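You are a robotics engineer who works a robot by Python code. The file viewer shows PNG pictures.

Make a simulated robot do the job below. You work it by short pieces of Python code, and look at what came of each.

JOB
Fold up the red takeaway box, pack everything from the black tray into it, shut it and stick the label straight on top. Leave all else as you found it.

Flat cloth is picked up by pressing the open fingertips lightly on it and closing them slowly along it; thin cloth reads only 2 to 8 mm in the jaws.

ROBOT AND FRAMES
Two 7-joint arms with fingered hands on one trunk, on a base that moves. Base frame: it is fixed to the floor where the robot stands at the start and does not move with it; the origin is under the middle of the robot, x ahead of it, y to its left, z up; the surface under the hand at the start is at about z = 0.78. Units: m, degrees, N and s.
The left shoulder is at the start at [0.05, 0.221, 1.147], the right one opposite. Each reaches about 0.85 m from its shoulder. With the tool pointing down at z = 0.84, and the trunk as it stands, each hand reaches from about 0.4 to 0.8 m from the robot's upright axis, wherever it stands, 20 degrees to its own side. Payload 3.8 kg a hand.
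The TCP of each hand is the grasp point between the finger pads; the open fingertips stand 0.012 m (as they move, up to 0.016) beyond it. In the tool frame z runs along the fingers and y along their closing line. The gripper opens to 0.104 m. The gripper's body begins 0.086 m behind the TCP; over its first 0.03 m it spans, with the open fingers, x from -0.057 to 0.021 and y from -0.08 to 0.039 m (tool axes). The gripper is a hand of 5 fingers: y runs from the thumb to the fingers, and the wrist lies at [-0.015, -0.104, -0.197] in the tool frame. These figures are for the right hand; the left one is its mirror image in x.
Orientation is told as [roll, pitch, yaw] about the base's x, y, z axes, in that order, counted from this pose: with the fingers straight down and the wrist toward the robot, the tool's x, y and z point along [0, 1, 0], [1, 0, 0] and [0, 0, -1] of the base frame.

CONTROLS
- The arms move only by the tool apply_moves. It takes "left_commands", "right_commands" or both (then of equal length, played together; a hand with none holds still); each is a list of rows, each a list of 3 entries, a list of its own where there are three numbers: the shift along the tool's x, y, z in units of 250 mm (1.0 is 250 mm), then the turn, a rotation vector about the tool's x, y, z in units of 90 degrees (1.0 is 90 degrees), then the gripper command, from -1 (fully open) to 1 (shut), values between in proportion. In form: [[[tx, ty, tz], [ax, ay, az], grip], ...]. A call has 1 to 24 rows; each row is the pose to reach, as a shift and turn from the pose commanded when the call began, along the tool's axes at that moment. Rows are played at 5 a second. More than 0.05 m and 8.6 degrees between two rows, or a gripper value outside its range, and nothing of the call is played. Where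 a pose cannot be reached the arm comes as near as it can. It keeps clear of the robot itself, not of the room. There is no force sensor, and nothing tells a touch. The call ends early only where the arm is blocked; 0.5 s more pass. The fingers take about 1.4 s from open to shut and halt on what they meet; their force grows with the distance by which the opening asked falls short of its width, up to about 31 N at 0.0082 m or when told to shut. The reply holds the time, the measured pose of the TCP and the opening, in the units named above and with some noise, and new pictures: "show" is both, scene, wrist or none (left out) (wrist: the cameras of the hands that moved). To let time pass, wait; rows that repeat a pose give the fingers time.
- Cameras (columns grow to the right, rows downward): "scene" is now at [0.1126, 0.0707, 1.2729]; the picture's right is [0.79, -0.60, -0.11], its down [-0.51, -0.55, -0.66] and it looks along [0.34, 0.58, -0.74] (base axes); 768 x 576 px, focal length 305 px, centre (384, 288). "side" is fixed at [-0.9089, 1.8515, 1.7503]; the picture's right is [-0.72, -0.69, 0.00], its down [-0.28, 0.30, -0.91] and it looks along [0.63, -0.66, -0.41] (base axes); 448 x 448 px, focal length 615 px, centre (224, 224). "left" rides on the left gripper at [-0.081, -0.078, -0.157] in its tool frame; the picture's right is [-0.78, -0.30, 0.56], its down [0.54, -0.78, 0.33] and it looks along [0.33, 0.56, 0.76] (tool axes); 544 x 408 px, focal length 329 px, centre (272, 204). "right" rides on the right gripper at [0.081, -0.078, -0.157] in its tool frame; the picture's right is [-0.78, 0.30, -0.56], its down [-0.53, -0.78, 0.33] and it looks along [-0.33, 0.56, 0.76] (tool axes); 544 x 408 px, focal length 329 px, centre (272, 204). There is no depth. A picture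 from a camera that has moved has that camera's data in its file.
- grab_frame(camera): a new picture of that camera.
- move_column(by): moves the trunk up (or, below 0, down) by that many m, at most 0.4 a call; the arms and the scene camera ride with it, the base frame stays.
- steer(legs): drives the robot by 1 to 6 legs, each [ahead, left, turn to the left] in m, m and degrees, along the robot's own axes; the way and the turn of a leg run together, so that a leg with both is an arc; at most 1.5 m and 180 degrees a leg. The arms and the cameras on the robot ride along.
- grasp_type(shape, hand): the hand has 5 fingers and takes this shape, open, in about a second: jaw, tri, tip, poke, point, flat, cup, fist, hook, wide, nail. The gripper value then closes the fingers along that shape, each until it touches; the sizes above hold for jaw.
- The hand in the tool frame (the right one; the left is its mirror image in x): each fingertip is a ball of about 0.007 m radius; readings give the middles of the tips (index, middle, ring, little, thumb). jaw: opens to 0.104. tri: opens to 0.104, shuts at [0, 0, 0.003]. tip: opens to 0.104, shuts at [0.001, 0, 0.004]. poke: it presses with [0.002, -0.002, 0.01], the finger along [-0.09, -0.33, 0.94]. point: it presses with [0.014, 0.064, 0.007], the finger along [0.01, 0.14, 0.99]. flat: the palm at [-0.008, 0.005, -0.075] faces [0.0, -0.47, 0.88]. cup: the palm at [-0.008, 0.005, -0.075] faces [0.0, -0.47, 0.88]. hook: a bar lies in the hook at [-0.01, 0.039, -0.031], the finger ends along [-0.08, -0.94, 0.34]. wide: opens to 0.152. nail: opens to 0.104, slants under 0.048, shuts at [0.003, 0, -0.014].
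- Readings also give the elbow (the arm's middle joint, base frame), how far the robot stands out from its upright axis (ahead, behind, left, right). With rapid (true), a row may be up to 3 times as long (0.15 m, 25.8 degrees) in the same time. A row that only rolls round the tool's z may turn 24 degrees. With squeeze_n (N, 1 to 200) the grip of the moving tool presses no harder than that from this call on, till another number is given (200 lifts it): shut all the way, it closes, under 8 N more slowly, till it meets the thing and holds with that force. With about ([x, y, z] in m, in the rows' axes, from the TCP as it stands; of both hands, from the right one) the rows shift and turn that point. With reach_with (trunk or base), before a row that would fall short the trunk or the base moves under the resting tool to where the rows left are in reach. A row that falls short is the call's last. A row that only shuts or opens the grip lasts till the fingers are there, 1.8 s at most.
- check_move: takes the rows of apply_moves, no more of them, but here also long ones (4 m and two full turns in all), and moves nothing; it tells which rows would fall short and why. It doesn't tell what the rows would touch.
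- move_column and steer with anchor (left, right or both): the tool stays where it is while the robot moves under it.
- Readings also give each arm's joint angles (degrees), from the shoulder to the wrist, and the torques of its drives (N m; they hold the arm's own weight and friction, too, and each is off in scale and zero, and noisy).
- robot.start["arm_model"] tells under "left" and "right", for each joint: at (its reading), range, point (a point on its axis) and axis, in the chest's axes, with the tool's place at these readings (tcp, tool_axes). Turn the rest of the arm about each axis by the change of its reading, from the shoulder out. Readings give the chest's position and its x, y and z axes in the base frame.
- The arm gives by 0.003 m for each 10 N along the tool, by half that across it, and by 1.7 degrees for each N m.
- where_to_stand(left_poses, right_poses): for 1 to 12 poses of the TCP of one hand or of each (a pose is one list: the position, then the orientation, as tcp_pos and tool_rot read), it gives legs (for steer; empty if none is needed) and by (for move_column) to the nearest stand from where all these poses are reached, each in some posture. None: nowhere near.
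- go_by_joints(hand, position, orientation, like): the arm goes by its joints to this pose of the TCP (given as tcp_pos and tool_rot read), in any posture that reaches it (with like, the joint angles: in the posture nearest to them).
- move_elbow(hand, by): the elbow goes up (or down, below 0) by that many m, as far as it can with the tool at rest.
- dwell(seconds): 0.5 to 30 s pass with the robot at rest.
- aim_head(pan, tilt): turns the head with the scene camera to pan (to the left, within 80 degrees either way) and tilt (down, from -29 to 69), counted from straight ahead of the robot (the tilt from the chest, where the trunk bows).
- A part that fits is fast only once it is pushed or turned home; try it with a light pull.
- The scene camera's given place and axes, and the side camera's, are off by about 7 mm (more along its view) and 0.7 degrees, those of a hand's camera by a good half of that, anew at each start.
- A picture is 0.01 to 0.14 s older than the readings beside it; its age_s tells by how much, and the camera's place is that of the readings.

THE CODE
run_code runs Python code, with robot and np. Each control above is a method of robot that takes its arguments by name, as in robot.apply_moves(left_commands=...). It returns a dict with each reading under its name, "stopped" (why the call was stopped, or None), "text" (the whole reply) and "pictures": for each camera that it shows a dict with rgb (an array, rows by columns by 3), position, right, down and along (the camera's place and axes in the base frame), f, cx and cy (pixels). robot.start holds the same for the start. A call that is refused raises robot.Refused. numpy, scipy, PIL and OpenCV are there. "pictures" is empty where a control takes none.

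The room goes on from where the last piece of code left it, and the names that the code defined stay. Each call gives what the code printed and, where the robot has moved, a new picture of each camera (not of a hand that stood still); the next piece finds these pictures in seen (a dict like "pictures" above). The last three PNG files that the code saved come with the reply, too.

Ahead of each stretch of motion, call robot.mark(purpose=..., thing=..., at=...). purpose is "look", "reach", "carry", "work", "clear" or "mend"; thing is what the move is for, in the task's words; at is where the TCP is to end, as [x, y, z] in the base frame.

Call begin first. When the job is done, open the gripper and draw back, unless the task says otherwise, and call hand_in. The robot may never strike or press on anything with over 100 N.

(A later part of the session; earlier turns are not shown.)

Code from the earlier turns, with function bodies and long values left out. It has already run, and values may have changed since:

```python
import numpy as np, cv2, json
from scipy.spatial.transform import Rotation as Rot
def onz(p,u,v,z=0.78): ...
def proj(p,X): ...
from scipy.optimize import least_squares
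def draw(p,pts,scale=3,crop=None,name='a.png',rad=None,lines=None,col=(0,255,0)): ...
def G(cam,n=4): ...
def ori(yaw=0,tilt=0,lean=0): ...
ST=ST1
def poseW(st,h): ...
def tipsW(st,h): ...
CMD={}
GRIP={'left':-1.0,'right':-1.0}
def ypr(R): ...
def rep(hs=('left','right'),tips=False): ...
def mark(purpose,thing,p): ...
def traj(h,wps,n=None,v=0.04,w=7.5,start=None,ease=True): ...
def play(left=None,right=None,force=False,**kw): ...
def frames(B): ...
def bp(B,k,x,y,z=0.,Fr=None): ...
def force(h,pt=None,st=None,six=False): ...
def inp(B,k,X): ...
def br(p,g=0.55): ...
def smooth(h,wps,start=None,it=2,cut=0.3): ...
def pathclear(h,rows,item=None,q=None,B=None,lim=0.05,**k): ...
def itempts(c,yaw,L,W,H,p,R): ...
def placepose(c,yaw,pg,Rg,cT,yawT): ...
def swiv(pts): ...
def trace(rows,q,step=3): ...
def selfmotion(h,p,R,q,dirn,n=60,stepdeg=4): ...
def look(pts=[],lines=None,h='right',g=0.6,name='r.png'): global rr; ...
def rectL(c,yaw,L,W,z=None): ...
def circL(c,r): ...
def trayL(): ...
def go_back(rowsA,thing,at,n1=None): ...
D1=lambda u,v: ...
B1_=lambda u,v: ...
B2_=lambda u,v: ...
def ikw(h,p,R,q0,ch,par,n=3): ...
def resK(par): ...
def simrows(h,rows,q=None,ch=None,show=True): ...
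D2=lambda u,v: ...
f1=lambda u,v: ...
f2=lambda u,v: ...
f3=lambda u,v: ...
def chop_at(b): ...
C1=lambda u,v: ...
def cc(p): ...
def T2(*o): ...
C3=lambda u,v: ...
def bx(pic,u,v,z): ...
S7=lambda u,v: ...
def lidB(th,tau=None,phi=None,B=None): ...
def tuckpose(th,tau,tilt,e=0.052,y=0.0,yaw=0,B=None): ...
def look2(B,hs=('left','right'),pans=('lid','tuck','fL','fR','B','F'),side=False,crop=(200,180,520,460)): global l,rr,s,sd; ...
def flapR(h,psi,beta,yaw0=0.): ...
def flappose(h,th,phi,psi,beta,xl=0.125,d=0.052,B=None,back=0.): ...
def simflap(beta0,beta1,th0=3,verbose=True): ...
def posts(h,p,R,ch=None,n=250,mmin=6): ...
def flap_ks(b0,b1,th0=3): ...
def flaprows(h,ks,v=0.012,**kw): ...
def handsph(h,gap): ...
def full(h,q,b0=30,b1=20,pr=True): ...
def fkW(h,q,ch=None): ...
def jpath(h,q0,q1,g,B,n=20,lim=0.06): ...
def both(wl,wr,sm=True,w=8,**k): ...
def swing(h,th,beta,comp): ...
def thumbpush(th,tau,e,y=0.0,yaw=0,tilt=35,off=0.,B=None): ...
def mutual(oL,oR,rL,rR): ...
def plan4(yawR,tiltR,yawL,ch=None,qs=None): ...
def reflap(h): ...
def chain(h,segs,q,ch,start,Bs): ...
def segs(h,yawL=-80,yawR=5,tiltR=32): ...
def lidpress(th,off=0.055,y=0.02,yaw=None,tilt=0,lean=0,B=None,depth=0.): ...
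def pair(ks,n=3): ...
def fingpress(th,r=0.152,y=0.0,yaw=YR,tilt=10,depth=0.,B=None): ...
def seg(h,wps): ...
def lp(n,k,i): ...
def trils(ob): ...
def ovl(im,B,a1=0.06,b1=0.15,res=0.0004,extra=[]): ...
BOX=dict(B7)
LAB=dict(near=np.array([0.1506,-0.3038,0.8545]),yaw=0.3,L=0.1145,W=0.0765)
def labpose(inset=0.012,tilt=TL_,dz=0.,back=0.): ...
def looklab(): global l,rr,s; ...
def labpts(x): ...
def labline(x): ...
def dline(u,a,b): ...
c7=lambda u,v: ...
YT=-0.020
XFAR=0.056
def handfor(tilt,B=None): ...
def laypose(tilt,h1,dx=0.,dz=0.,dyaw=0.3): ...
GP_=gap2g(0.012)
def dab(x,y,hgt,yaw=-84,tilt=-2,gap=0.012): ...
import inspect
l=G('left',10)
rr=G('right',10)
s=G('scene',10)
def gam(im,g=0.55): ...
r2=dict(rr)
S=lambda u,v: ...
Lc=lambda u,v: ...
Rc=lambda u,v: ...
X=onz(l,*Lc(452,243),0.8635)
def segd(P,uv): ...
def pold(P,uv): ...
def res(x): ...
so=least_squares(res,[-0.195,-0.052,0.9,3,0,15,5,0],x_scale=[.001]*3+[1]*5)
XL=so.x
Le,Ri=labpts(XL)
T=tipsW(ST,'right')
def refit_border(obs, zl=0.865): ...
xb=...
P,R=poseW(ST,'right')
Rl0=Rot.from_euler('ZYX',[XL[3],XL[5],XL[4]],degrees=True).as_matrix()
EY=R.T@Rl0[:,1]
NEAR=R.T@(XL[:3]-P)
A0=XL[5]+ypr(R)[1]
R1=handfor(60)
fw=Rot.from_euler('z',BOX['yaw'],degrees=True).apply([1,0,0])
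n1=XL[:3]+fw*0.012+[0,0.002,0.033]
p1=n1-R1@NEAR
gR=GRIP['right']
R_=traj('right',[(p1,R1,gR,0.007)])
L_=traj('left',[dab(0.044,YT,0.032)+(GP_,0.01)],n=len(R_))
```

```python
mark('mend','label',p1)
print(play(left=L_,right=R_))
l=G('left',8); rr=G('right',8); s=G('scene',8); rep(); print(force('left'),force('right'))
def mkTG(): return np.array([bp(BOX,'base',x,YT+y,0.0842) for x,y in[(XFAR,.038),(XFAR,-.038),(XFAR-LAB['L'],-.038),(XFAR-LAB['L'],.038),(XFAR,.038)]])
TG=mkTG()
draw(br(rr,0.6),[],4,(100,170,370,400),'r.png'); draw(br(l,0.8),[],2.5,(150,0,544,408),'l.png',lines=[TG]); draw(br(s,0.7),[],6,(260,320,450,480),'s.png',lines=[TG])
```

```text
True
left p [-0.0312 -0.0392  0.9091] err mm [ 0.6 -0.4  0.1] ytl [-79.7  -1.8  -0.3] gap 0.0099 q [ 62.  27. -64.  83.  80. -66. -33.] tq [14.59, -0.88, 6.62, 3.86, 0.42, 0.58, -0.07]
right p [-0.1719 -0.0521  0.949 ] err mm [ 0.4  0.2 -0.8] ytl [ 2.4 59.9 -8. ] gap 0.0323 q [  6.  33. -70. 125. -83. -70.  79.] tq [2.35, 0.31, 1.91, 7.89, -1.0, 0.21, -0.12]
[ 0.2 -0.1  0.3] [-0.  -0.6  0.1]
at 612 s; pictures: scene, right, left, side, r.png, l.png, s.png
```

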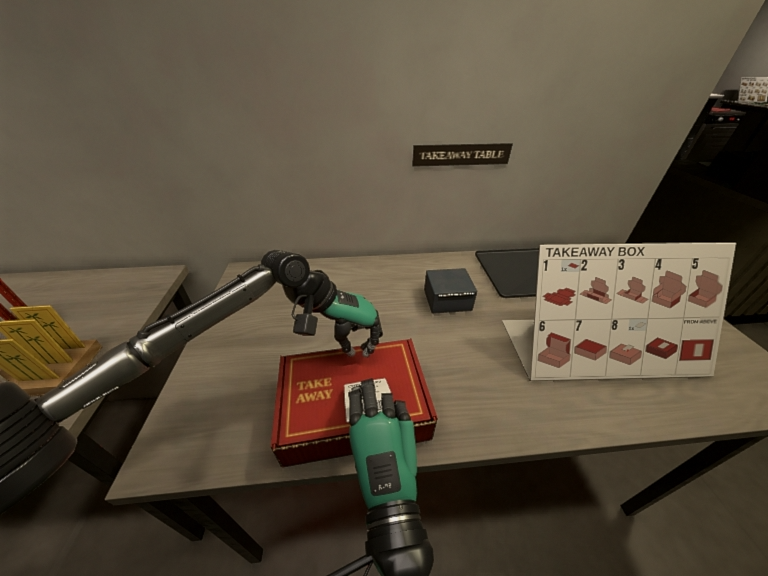

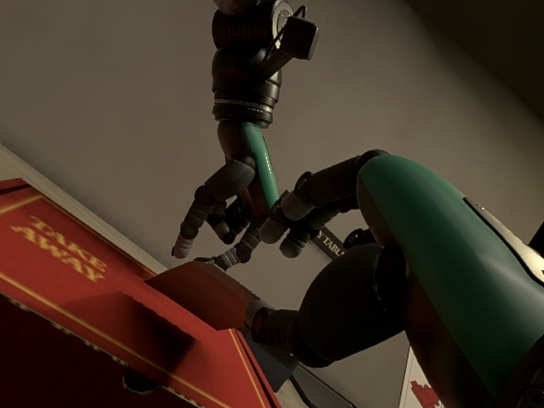

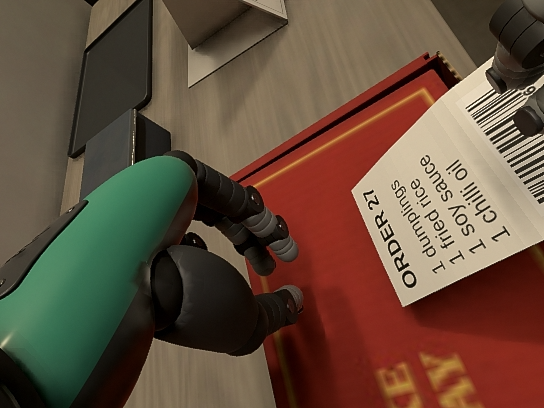

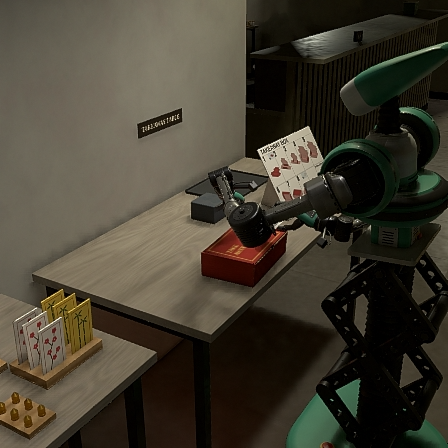

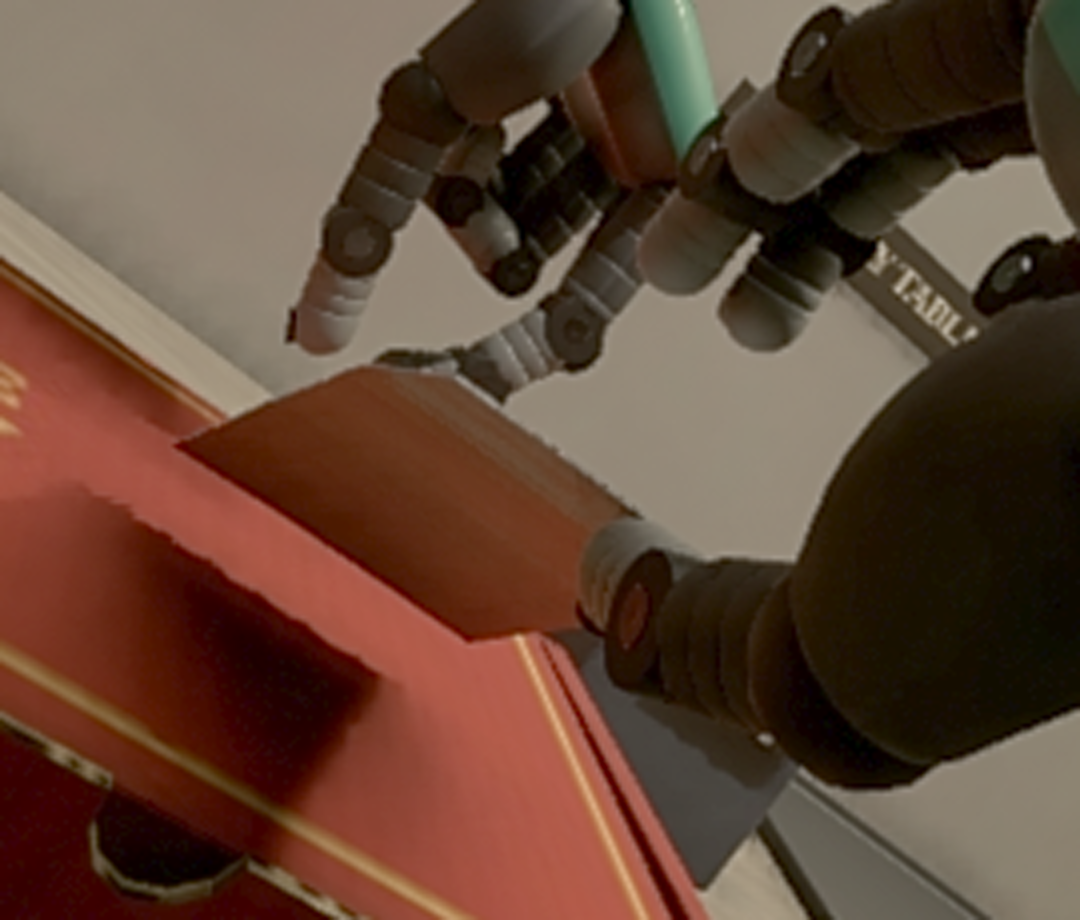

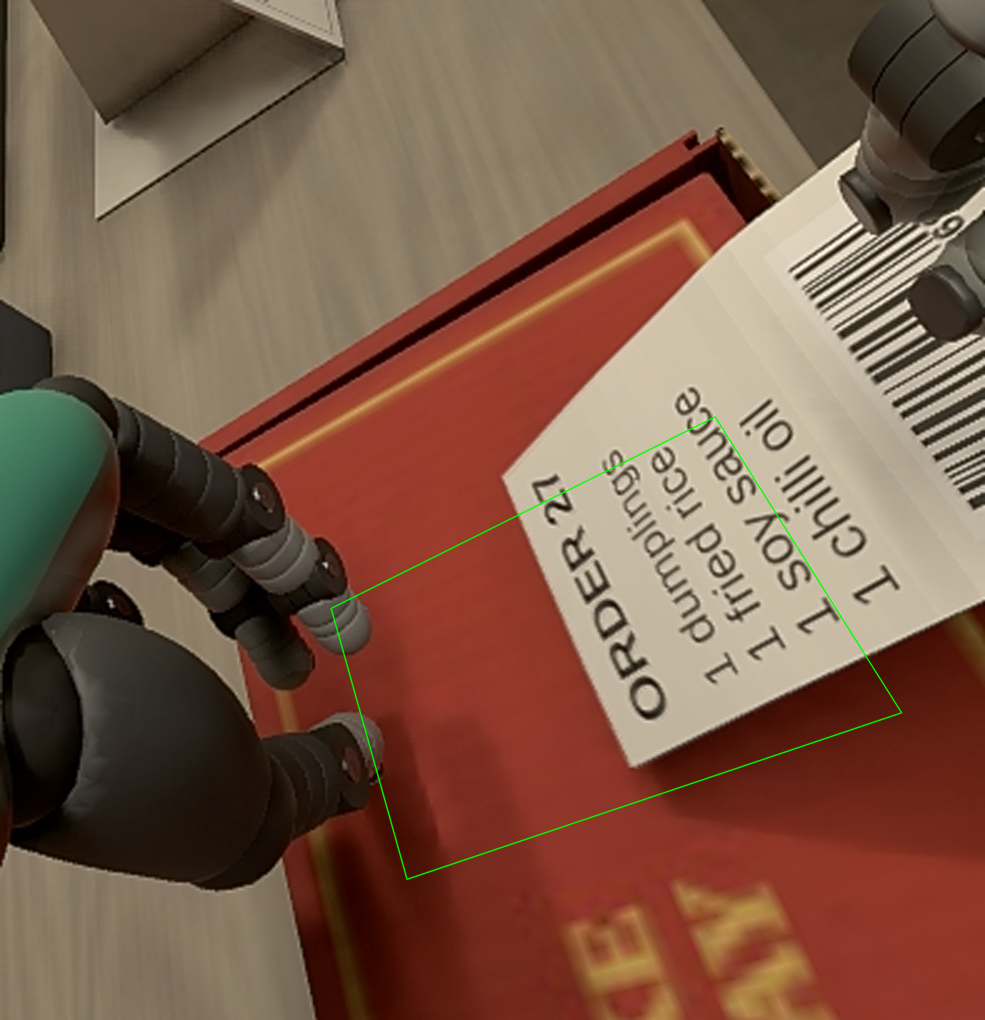

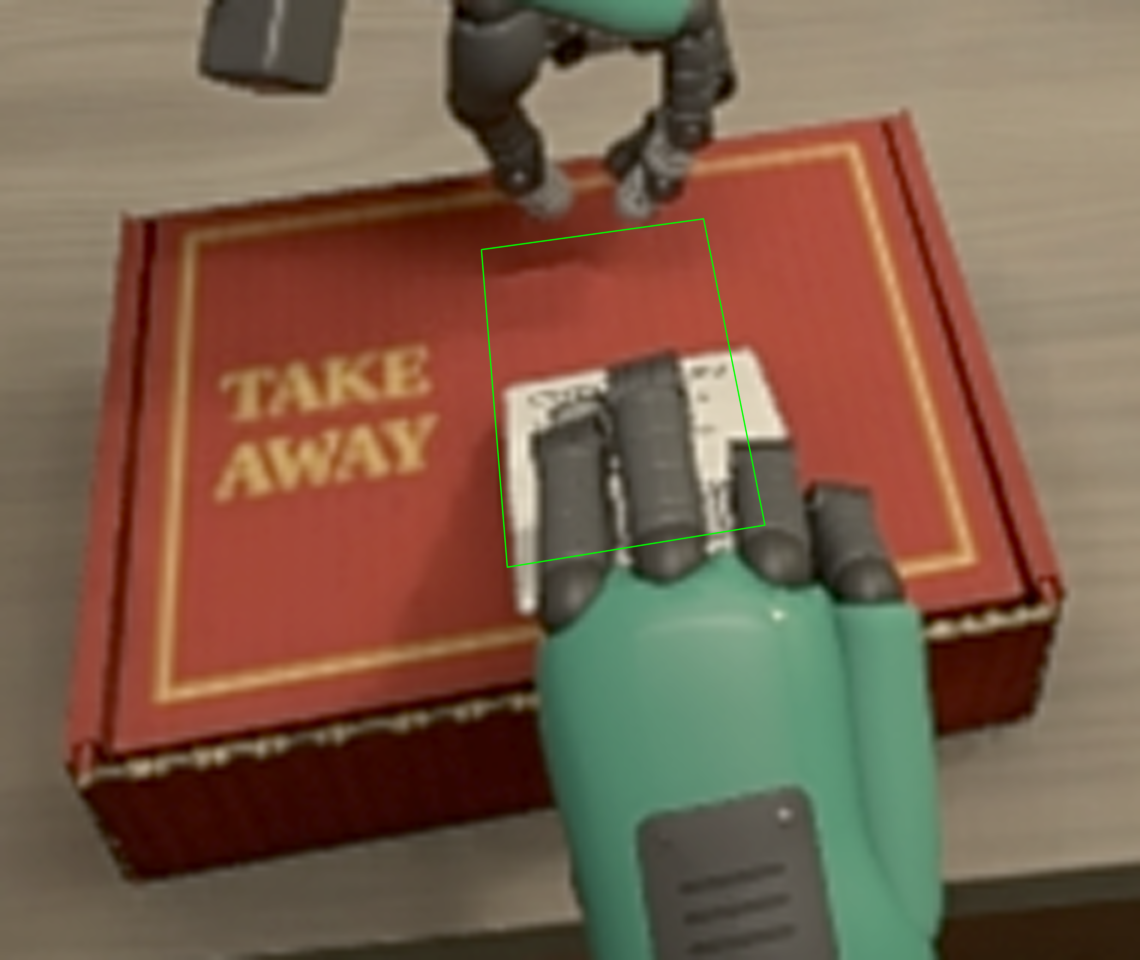

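```python
Lc=lambda u,v:np.array((150+u/2.5,v/2.5)); Rc=lambda u,v:np.array((100+u/4,170+v/4))
P,R=poseW(ST,'right')
def res(x):
    Le,Ri=labpts(x); cam=dict(rr,cx=rr['cx']+x[8],cy=rr['cy']+x[9]); r=[]
    r+=list(proj(l,Ri[3])-Lc(502,476)); r+=list(proj(l,Le[3])-Lc(634,768))
    for uv in[(600,373),(690,282),(780,205),(852,146)]: r.append(pold(proj(l,Ri),Lc(*uv)))
    for uv in[(800,690),(985,603)]: r.append(pold(proj(l,Le),Lc(*uv)))
    r+=list(proj(cam,Le[3])-Rc(176,445))+list(proj(cam,Ri[3])-Rc(470,642))+list((proj(cam,Le[0])-Rc(455,377))*.7)+list((proj(cam,Le[1])-Rc(365,366))*.4)
    r.append(pold(proj(cam,np.array([Le[0],Ri[0]])),Rc(630,513))); r+=[x[8]/3,(x[9]+2)/3]
    r+=list((proj(s,Le[3])-S(506,388))*.5)+list((proj(s,Ri[3])-S(752,347))*.5)+list((proj(s,Le[0])-S(519,612))*.5)
    return np.array(r)
so=least_squares(res,list(P+R@NEAR)+[4,0,20,13,3,0,0],x_scale=[.001]*3+[1]*7); XL=so.x; print(XL.round(4),so.fun.round(1))
Le,Ri=labpts(XL); print([inp(BOX,'base',k).round(4).tolist() for k in(Le[3],Ri[3],XL[:3])])
Rl0=Rot.from_euler('ZYX',[XL[3],XL[5],XL[4]],degrees=True).as_matrix()
print((R.T@Rl0[:,1]).round(3),(R.T@(XL[:3]-P)).round(4),XL[5]+ypr(R)[1],ST['right_fingertips'][4])
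draw(br(l,0.8),[],4,(330,30,544,330),'l.png',lines=labline(XL))
s2=G('scene',16)
draw(br(s2,0.8),[],12,(600,310,720,385),'s.png')
draw(br(rr,0.5),[],8,(135,240,290,350),'r.png')
```

```text
[-0.1835 -0.0553  0.9319  4.3484 -0.5767 18.0394 13.3179  3.0347  1.717  -0.6092] [ 0.6  0.1 -0.4  0.5  0.   0.2 -0.7 -0.1 -0.2 -0.  -0.8 -0.7  0.9  0.4 -0.2  0.3 -0.8  0.3  0.2  0.6  0.5  0.1  0.1  0.1  0.4  0.2  0.4]
[[-0.0081, 0.0131, 0.0968], [-0.0081, -0.0634, 0.0975], [-0.1085, -0.0247, 0.1504]]
[ 0.991  0.093 -0.096] [-0.0003 -0.0209 -0.0015] 77.93936602534248 [0.0002, -0.026, 0.003]
at 612 s; pictures: l.png, s.png, r.png
```

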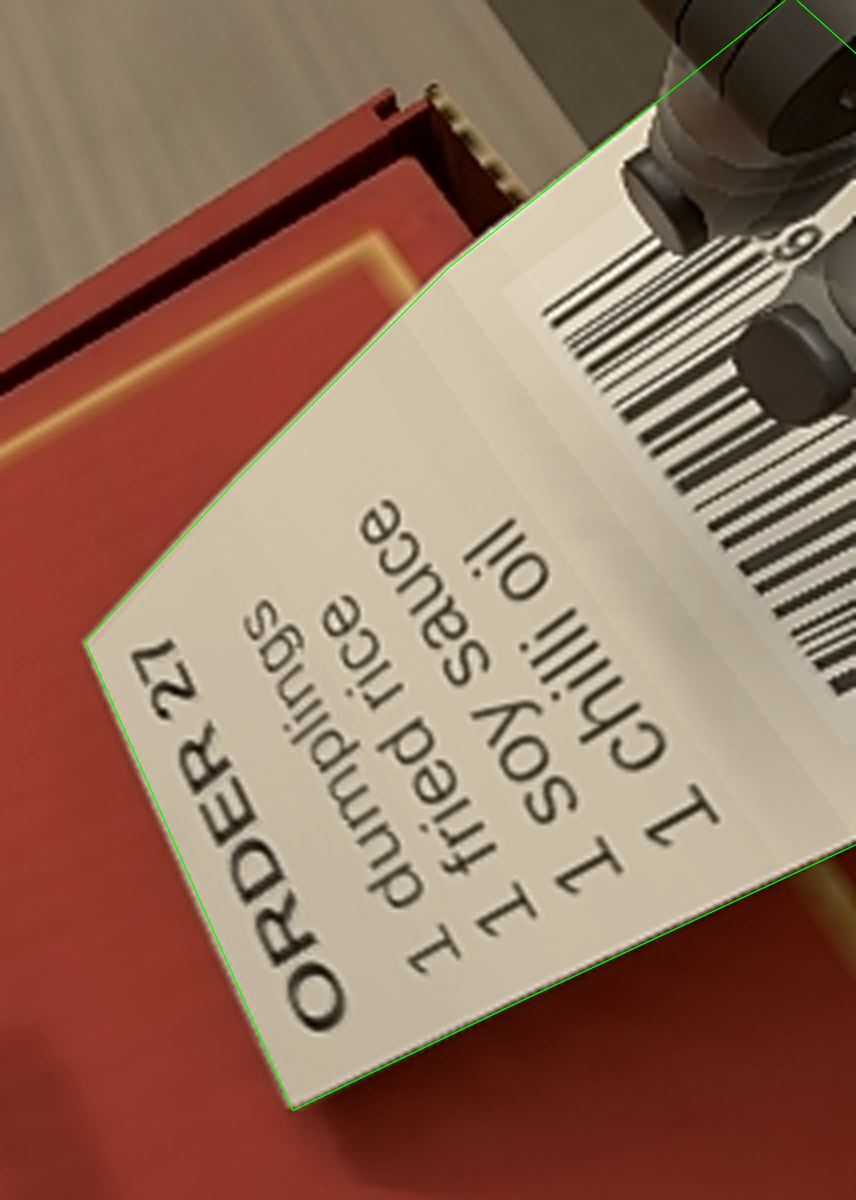

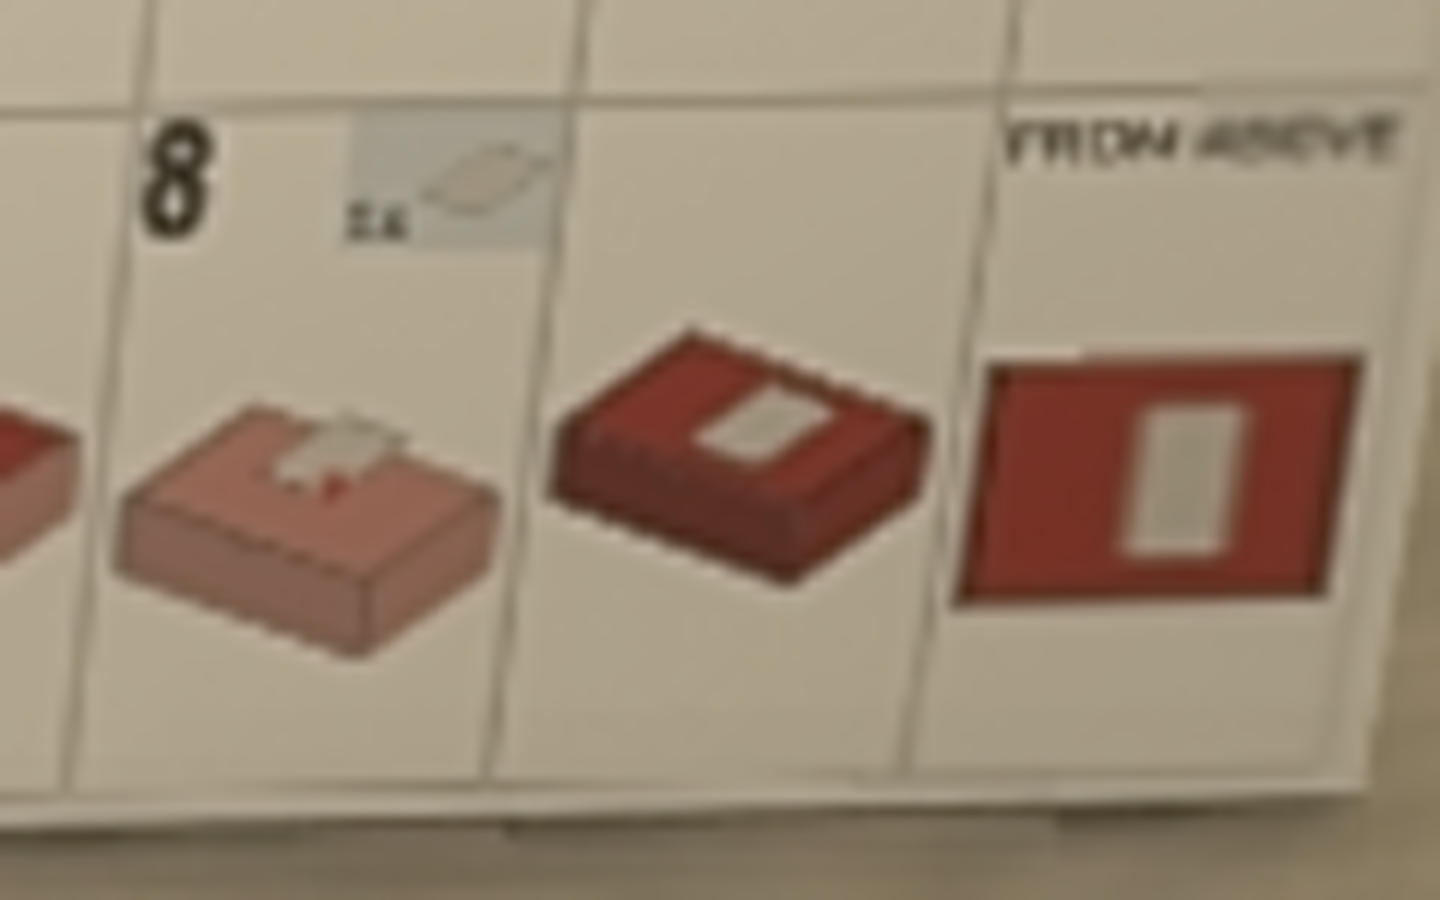

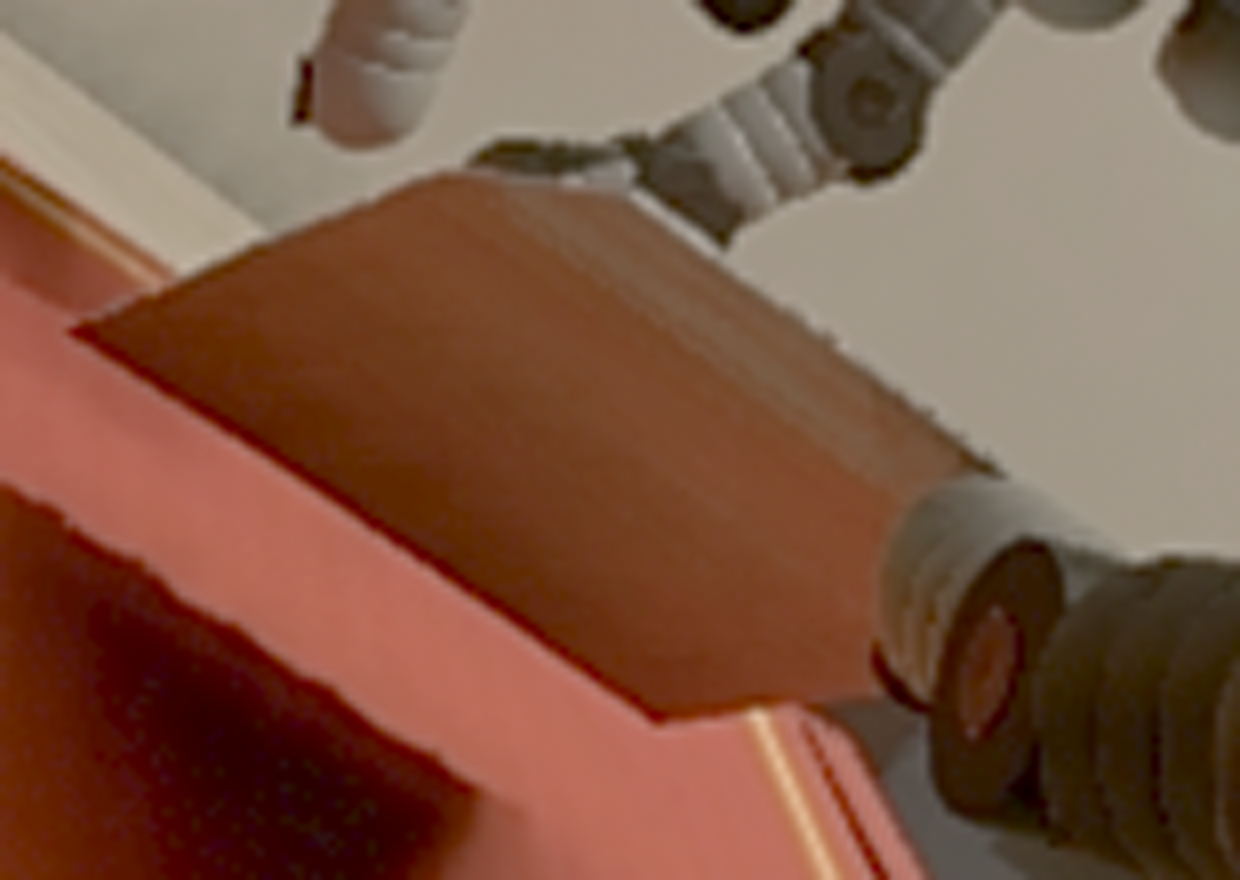

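```python
EY=R.T@Rl0[:,1]; NEAR=np.array([-0.0004,-0.0200,-0.0015]); A0=78.1
def dab(x,y,hgt,yaw=-84,tilt=-2,lean=0):
    R=ori(BOX['yaw']+yaw,tilt,lean); return bp(BOX,'base',x,y,0.0850+0.007+hgt)-R@[0,0,0.0035],R
for ln in(-10,10): print(ln,(dab(0,0,0,lean=ln)[1]@[0,0,1]).round(2))
def lay(tilt,h1,dx=0.,dz=0.,roll=0.):
    p,R=laypose(tilt,h1,dx,dz,dyaw=0.0); n=p+R@NEAR
    if roll: R=handfor(tilt-roll,BOX); p=n-R@NEAR
    return p,R
for t,ro in[(46,0),(46,12),(43,0),(43,15)]:
  for xl,ln in[(0.008,0),(0.008,8),(0.014,0)]:
    a=[dab(xl,YT,0,lean=ln)+(GP_,)]; b=[lay(t,0.001,roll=ro)+(gR,)]
    print(t,ro,xl,ln,mutual(simrows('left',a,show=False),simrows('right',b,show=False),a,b))
  pathclear('right',b,B=BOX,lim=0.03)
```

```text
-10 [-0.18  0.   -0.98]
10 [ 0.16  0.07 -0.98]
46 0 0.008 0 (np.float64(0.009), 0, (np.int64(43), np.int64(22)))
46 0 0.008 8 (np.float64(-0.002), 0, (np.int64(43), np.int64(22)))
46 0 0.014 0 (np.float64(0.014), 0, (np.int64(44), np.int64(27)))
right 1 rows worst [0. 0.] margin 25 q [ 10.  27. -63. 119. -61. -64.  71.] elbow [-0.47 -0.36  0.95]
   wrist 0.37..0.37 max dq 0 {'lid': (0.011, 't0', 0), 'tuck': (0.025, 't1', 0), 'F': (0.026, 't2', 0)}
46 12 0.008 0 (np.float64(0.004), 0, (np.int64(43), np.int64(22)))
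46 12 0.008 8 (np.float64(-0.003), 0, (np.int64(43), np.int64(22)))
46 12 0.014 0 (np.float64(0.007), 0, (np.int64(43), np.int64(22)))
right 1 rows worst [0. 0.] margin 22 q [ 11.  23. -57. 122. -43. -67.  56.] elbow [-0.46 -0.35  0.95]
   wrist 0.35..0.35 max dq 0 {'lid': (0.011, 't0', 0), 'tuck': (0.029, 't1', 0)}
43 0 0.008 0 (np.float64(0.005), 0, (np.int64(43), np.int64(22)))
43 0 0.008 8 (np.float64(-0.005), 0, (np.int64(43), np.int64(22)))
43 0 0.014 0 (np.float64(0.01), 0, (np.int64(44), np.int64(27)))
right 1 rows worst [0. 0.] margin 24 q [ 10.  26. -61. 120. -56. -65.  67.] elbow [-0.47 -0.36  0.95]
   wrist 0.36..0.36 max dq 0 {'lid': (0.013, 't0', 0), 'tuck': (0.028, 't1', 0)}
43 15 0.008 0 (np.float64(0.002), 0, (np.int64(43), np.int64(22)))
43 15 0.008 8 (np.float64(-0.008), 0, (np.int64(43), np.int64(23)))
43 15 0.014 0 (np.float64(0.005), 0, (np.int64(43), np.int64(22)))
right 1 rows worst [0. 0.] margin 21 q [ 11.  21. -54. 123. -35. -71.  49.] elbow [-0.46 -0.34  0.94]
   wrist 0.35..0.35 max dq 0 {'lid': (0.013, 't0', 0)}
at 612 s; pictures: none, as the robot has not moved
```

```python
from scipy.ndimage import map_coordinates
def samp(p,X,ch):
    u=proj(p,X); ok=(u[:,0]>1)&(u[:,0]<p['rgb'].shape[1]-2)&(u[:,1]>1)&(u[:,1]<p['rgb'].shape[0]-2)
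    return map_coordinates(ch,[u[:,1]-0.5,u[:,0]-0.5],order=1),ok.all()
def border(p,zl=0.0837):
    g=p['rgb'][...,1].astype(float); r_=p['rgb'][...,0].astype(float); b_=p['rgb'][...,2].astype(float); out={}
    d=np.linspace(-0.006,0.006,49); Fr=frames(BOX)
    for nm,(ax,c,rng) in dict(R=(1,-0.1153,0.07),L=(1,0.1153,0.07),B=(0,0.0785,0.105),F=(0,-0.0785,0.105)).items():
        pts=[]
        for t in np.linspace(-rng,rng,41):
            X=np.array([bp(BOX,'base',*((t,c+k) if ax else (c+k,t)),zl,Fr) for k in d])
            v,ok=samp(p,X,g); vr,_=samp(p,X,r_); vb,_=samp(p,X,b_)
            if not ok: continue
            e=np.r_[v[:4],v[-4:]]; er=np.r_[vr[:4],vr[-4:]]
            if (e/er).max()>0.42 or v.max()<1.6*e.mean() or vb.max()>0.75*v.max() or er.min()<25: continue
            w=np.clip(v-(v.max()+e.mean())/2,0,None); pts.append((t,c+(w@d)/w.sum()))
        if len(pts)>5:
            q=np.array(pts); k=np.polyfit(q[:,0],q[:,1],1); out[nm]=(len(q),round(k[1],4),round(np.degrees(np.arctan(k[0]))*(1 if ax else -1),2),round((q[:,1]-np.polyval(k,q[:,0])).std()*1e3,2))
    return out
print('left',border(l)); print('scene',border(s)); print(BOX['yaw'])
```

```text
left {'R': (39, np.float64(-0.1159), np.float64(-1.31), np.float64(0.01)), 'B': (11, np.float64(0.0791), np.float64(0.42), np.float64(0.28))}
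scene {'R': (41, np.float64(-0.1154), np.float64(-0.25), np.float64(0.07)), 'L': (41, np.float64(0.1144), np.float64(0.38), np.float64(0.06)), 'B': (29, np.float64(0.0786), np.float64(0.1), np.float64(0.16)), 'F': (20, np.float64(-0.079), np.float64(0.06), np.float64(0.06))}
4.500766891084577
at 612 s; pictures: none, as the robot has not moved
```

```python
YT=-0.020
R_=traj('right',smooth('right',[lay(60,0.042,dx=-0.004,dz=0.008)+(gR,0.02),lay(60,0.042,dx=0.001)+(gR,0.006)]))
R_+=traj('right',[lay(58,0.033,dx=0.001)+(gR,0.006),lay(54,0.022)+(gR,0.007),lay(50,0.011)+(gR,0.007),lay(46,0.002)+(gR,0.006)],start=R_[-1])
Lw=[(CMD['left'][0]+[0.004,0,0.002],CMD['left'][1],GP_)]
n0=len(R_)-6
L_=traj('left',[Lw[0]+(0.01,)],n=n0)
L_+=traj('left',[dab(0.037,YT,0.016,lean=-3)+(GP_,0.01)],n=6,start=L_[-1])
L_=traj('left',[(CMD['left'][0],CMD['left'][1],GP_,0.01)],n=n0)+traj('left',[dab(0.038,YT,0.018,lean=-3)+(GP_,0.01)],n=6)
print(len(R_),len(L_),mutual(simrows('left',L_),simrows('right',R_),L_,R_)); pathclear('right',R_,B=BOX,lim=0.03)
mark('mend','label',R_[-1][0])
print(play(left=L_,right=R_))
def shots():
    global l,rr,s
    l=G('left',6); rr=G('right',6); s=G('scene',6); rep(); print('F left',force('left'),'right',force('right'))
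    draw(br(rr,0.6),[],4,(100,170,370,400),'r.png'); draw(br(l,0.8),[],2.5,(150,0,544,408),'l.png',lines=[TG]); draw(br(s,0.7),[],6,(260,320,450,480),'s.png',lines=[TG])
shots()
```

```text
left 16 rows worst [0. 0.] margin 49 q [ 61.  26. -64.  82.  81. -66. -34.] elbow [-0.27  0.29  1.08]
right 16 rows worst [0. 0.] margin 19 q [ 11.  27. -63. 119. -61. -65.  71.] elbow [-0.47 -0.36  0.95]
16 16 (np.float64(0.041), 15, (np.int64(42), np.int64(21)))
right 16 rows worst [0. 0.] margin 19 q [ 11.  27. -63. 119. -61. -65.  71.] elbow [-0.47 -0.36  0.95]
   wrist 0.34..0.38 max dq 4 {'lid': (0.012, 't0', 15), 'tuck': (0.026, 't1', 15), 'F': (0.027, 't2', 15)}
True
left p [-0.0373 -0.0397  0.8945] err mm [ 0.3 -0.4 -0.5] ytl [-79.7  -2.1  -3.1] gap 0.0099 q [ 61.  26. -64.  81.  81. -67. -34.] tq [14.75, -0.91, 6.61, 3.92, 0.5, 0.49, -0.05]
right p [-0.1135 -0.0429  0.8991] err mm [-0.2  0.1 -2.1] ytl [ 4.4 46.  -8. ] gap 0.0317 q [ 11.  27. -63. 118. -60. -65.  71.] tq [4.87, -1.2, 2.82, 7.98, -0.92, 0.37, -0.18]
F left [ 0.4 -0.4 -0.2] right [-1.  -0.7  0.3]
at 616 s; pictures: scene, right, left, side, r.png, l.png, s.png
```

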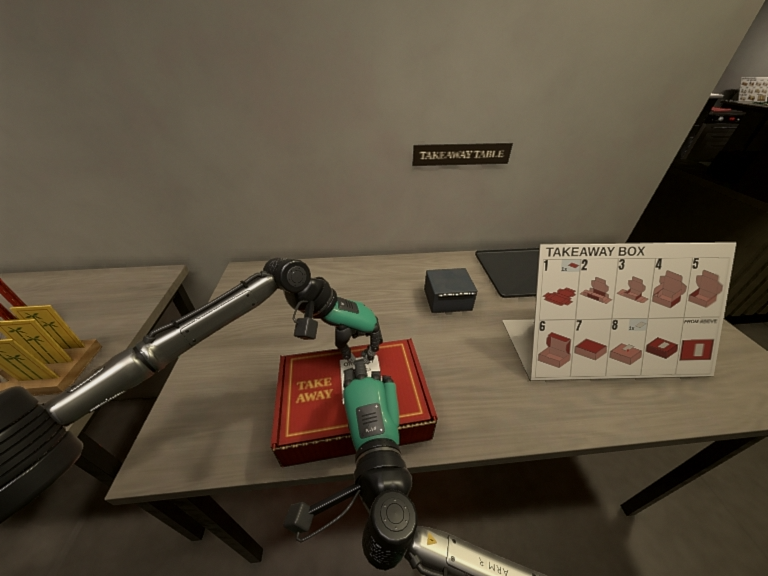

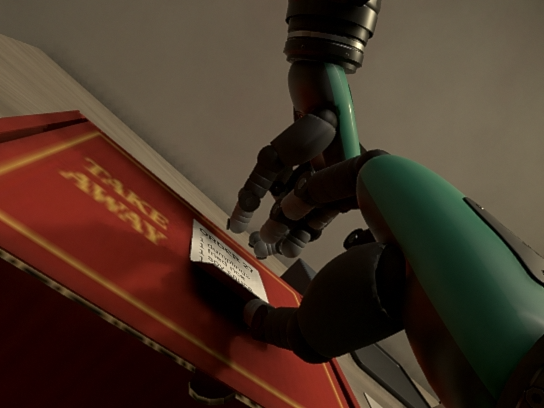

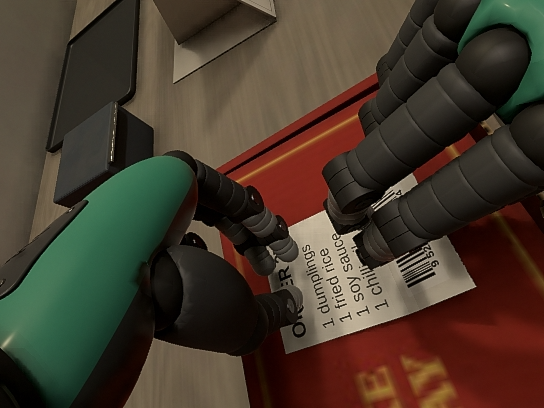

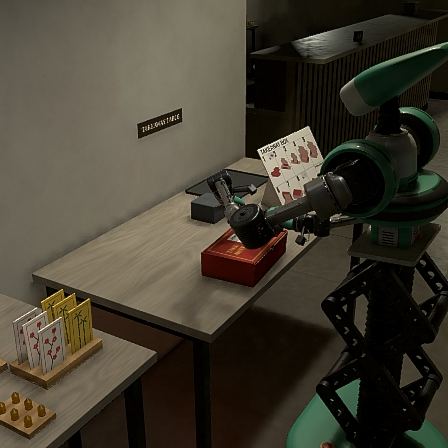

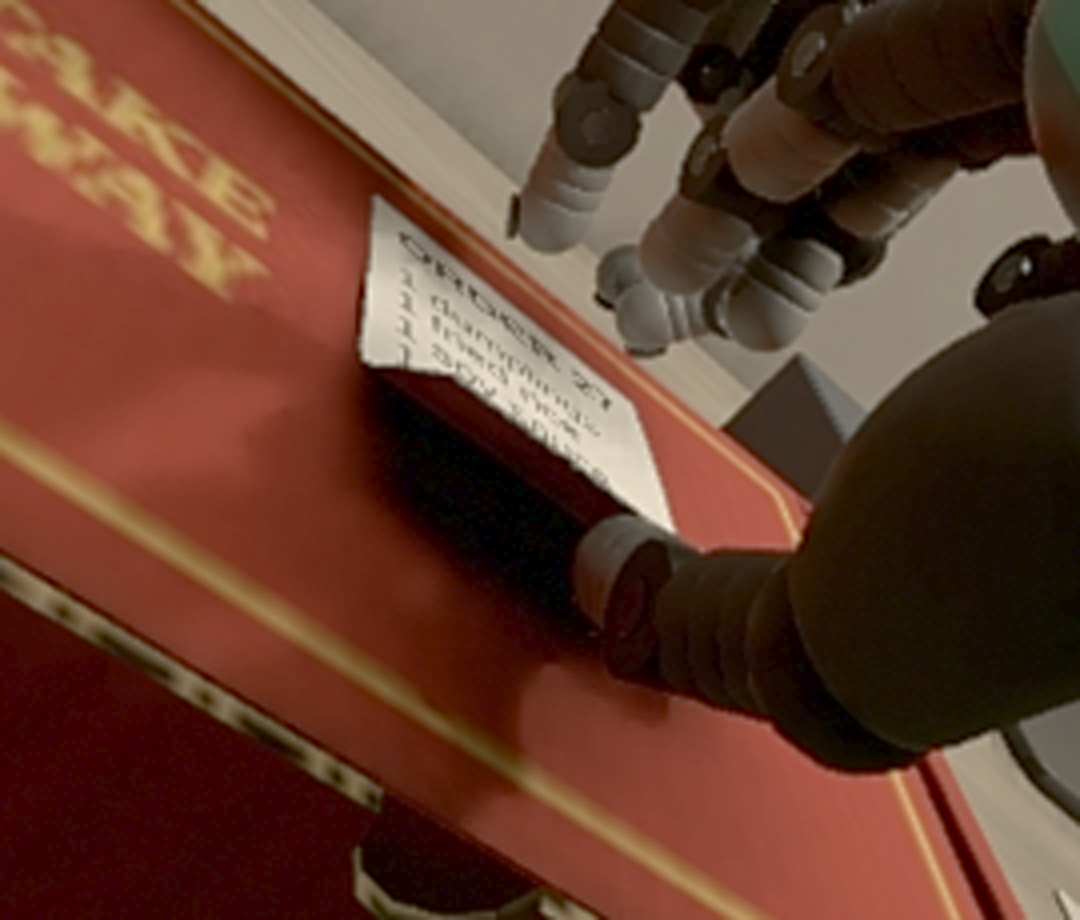

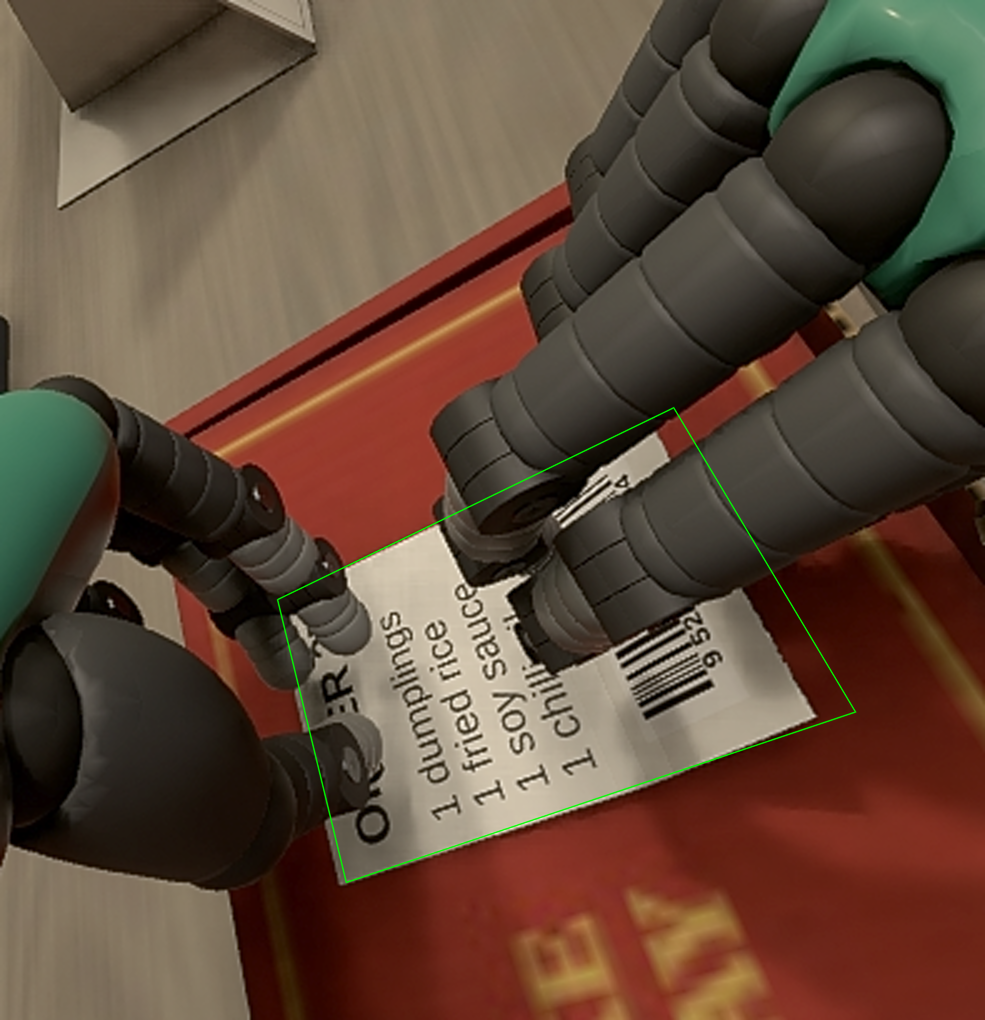

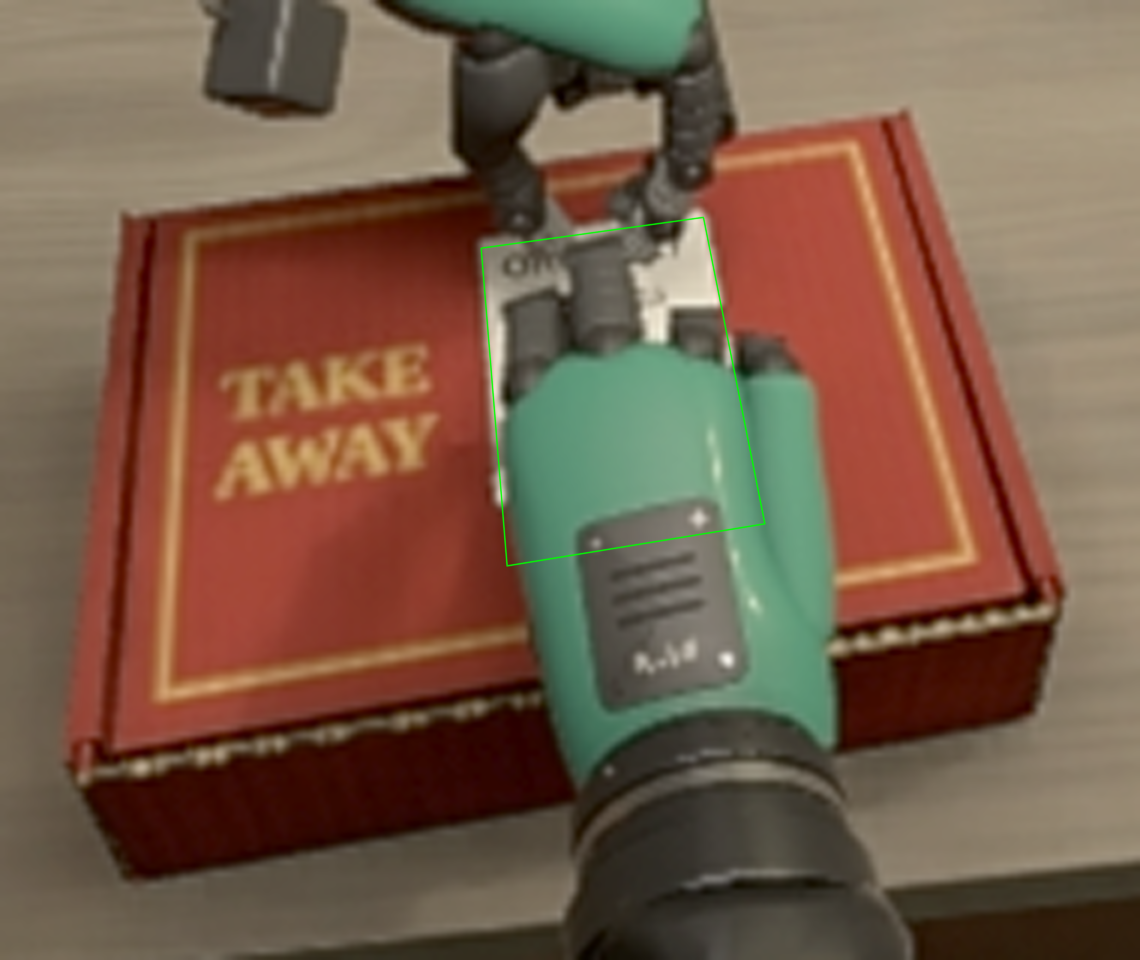

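```python
p1,R1=dab(0.037,YT,-0.0095,lean=-3)
mark('work','label',p1)
rows=traj('left',[dab(0.037,YT,0.003,lean=-3)+(GP_,0.008),(p1,R1,GP_,0.004)]); rows+=[rows[-1]]*3
print(len(rows),play(left=rows))
shots(); print(np.array([inp(BOX,'base',t) for t in tipsW(ST,'left')])[[0,1,4]].round(4).tolist())
```

```text
10 True
left p [-0.0381 -0.0425  0.8758] err mm [ 0.4 -3.2  8.3] ytl [-80.   -1.3  -2.6] gap 0.0139 q [ 59.  25. -64.  80.  80. -64. -36.] tq [8.36, 2.93, 1.84, 0.1, -1.02, -0.99, -0.37]
right p [-0.1146 -0.043   0.9011] err mm [-1.2 -0.  -0.1] ytl [ 4.3 46.1 -8. ] gap 0.0312 q [ 11.  27. -63. 118. -60. -65.  71.] tq [4.46, -0.7, 3.12, 7.92, -1.01, 0.12, -0.22]
F left [ 0.3 -4.8 12.8] right [-0.2  0.6  0. ]
[[0.0305, -0.0354, 0.0911], [0.0475, -0.0324, 0.0912], [0.0354, -0.0148, 0.0936]]
at 619 s; pictures: scene, left, side, r.png, l.png, s.png
```

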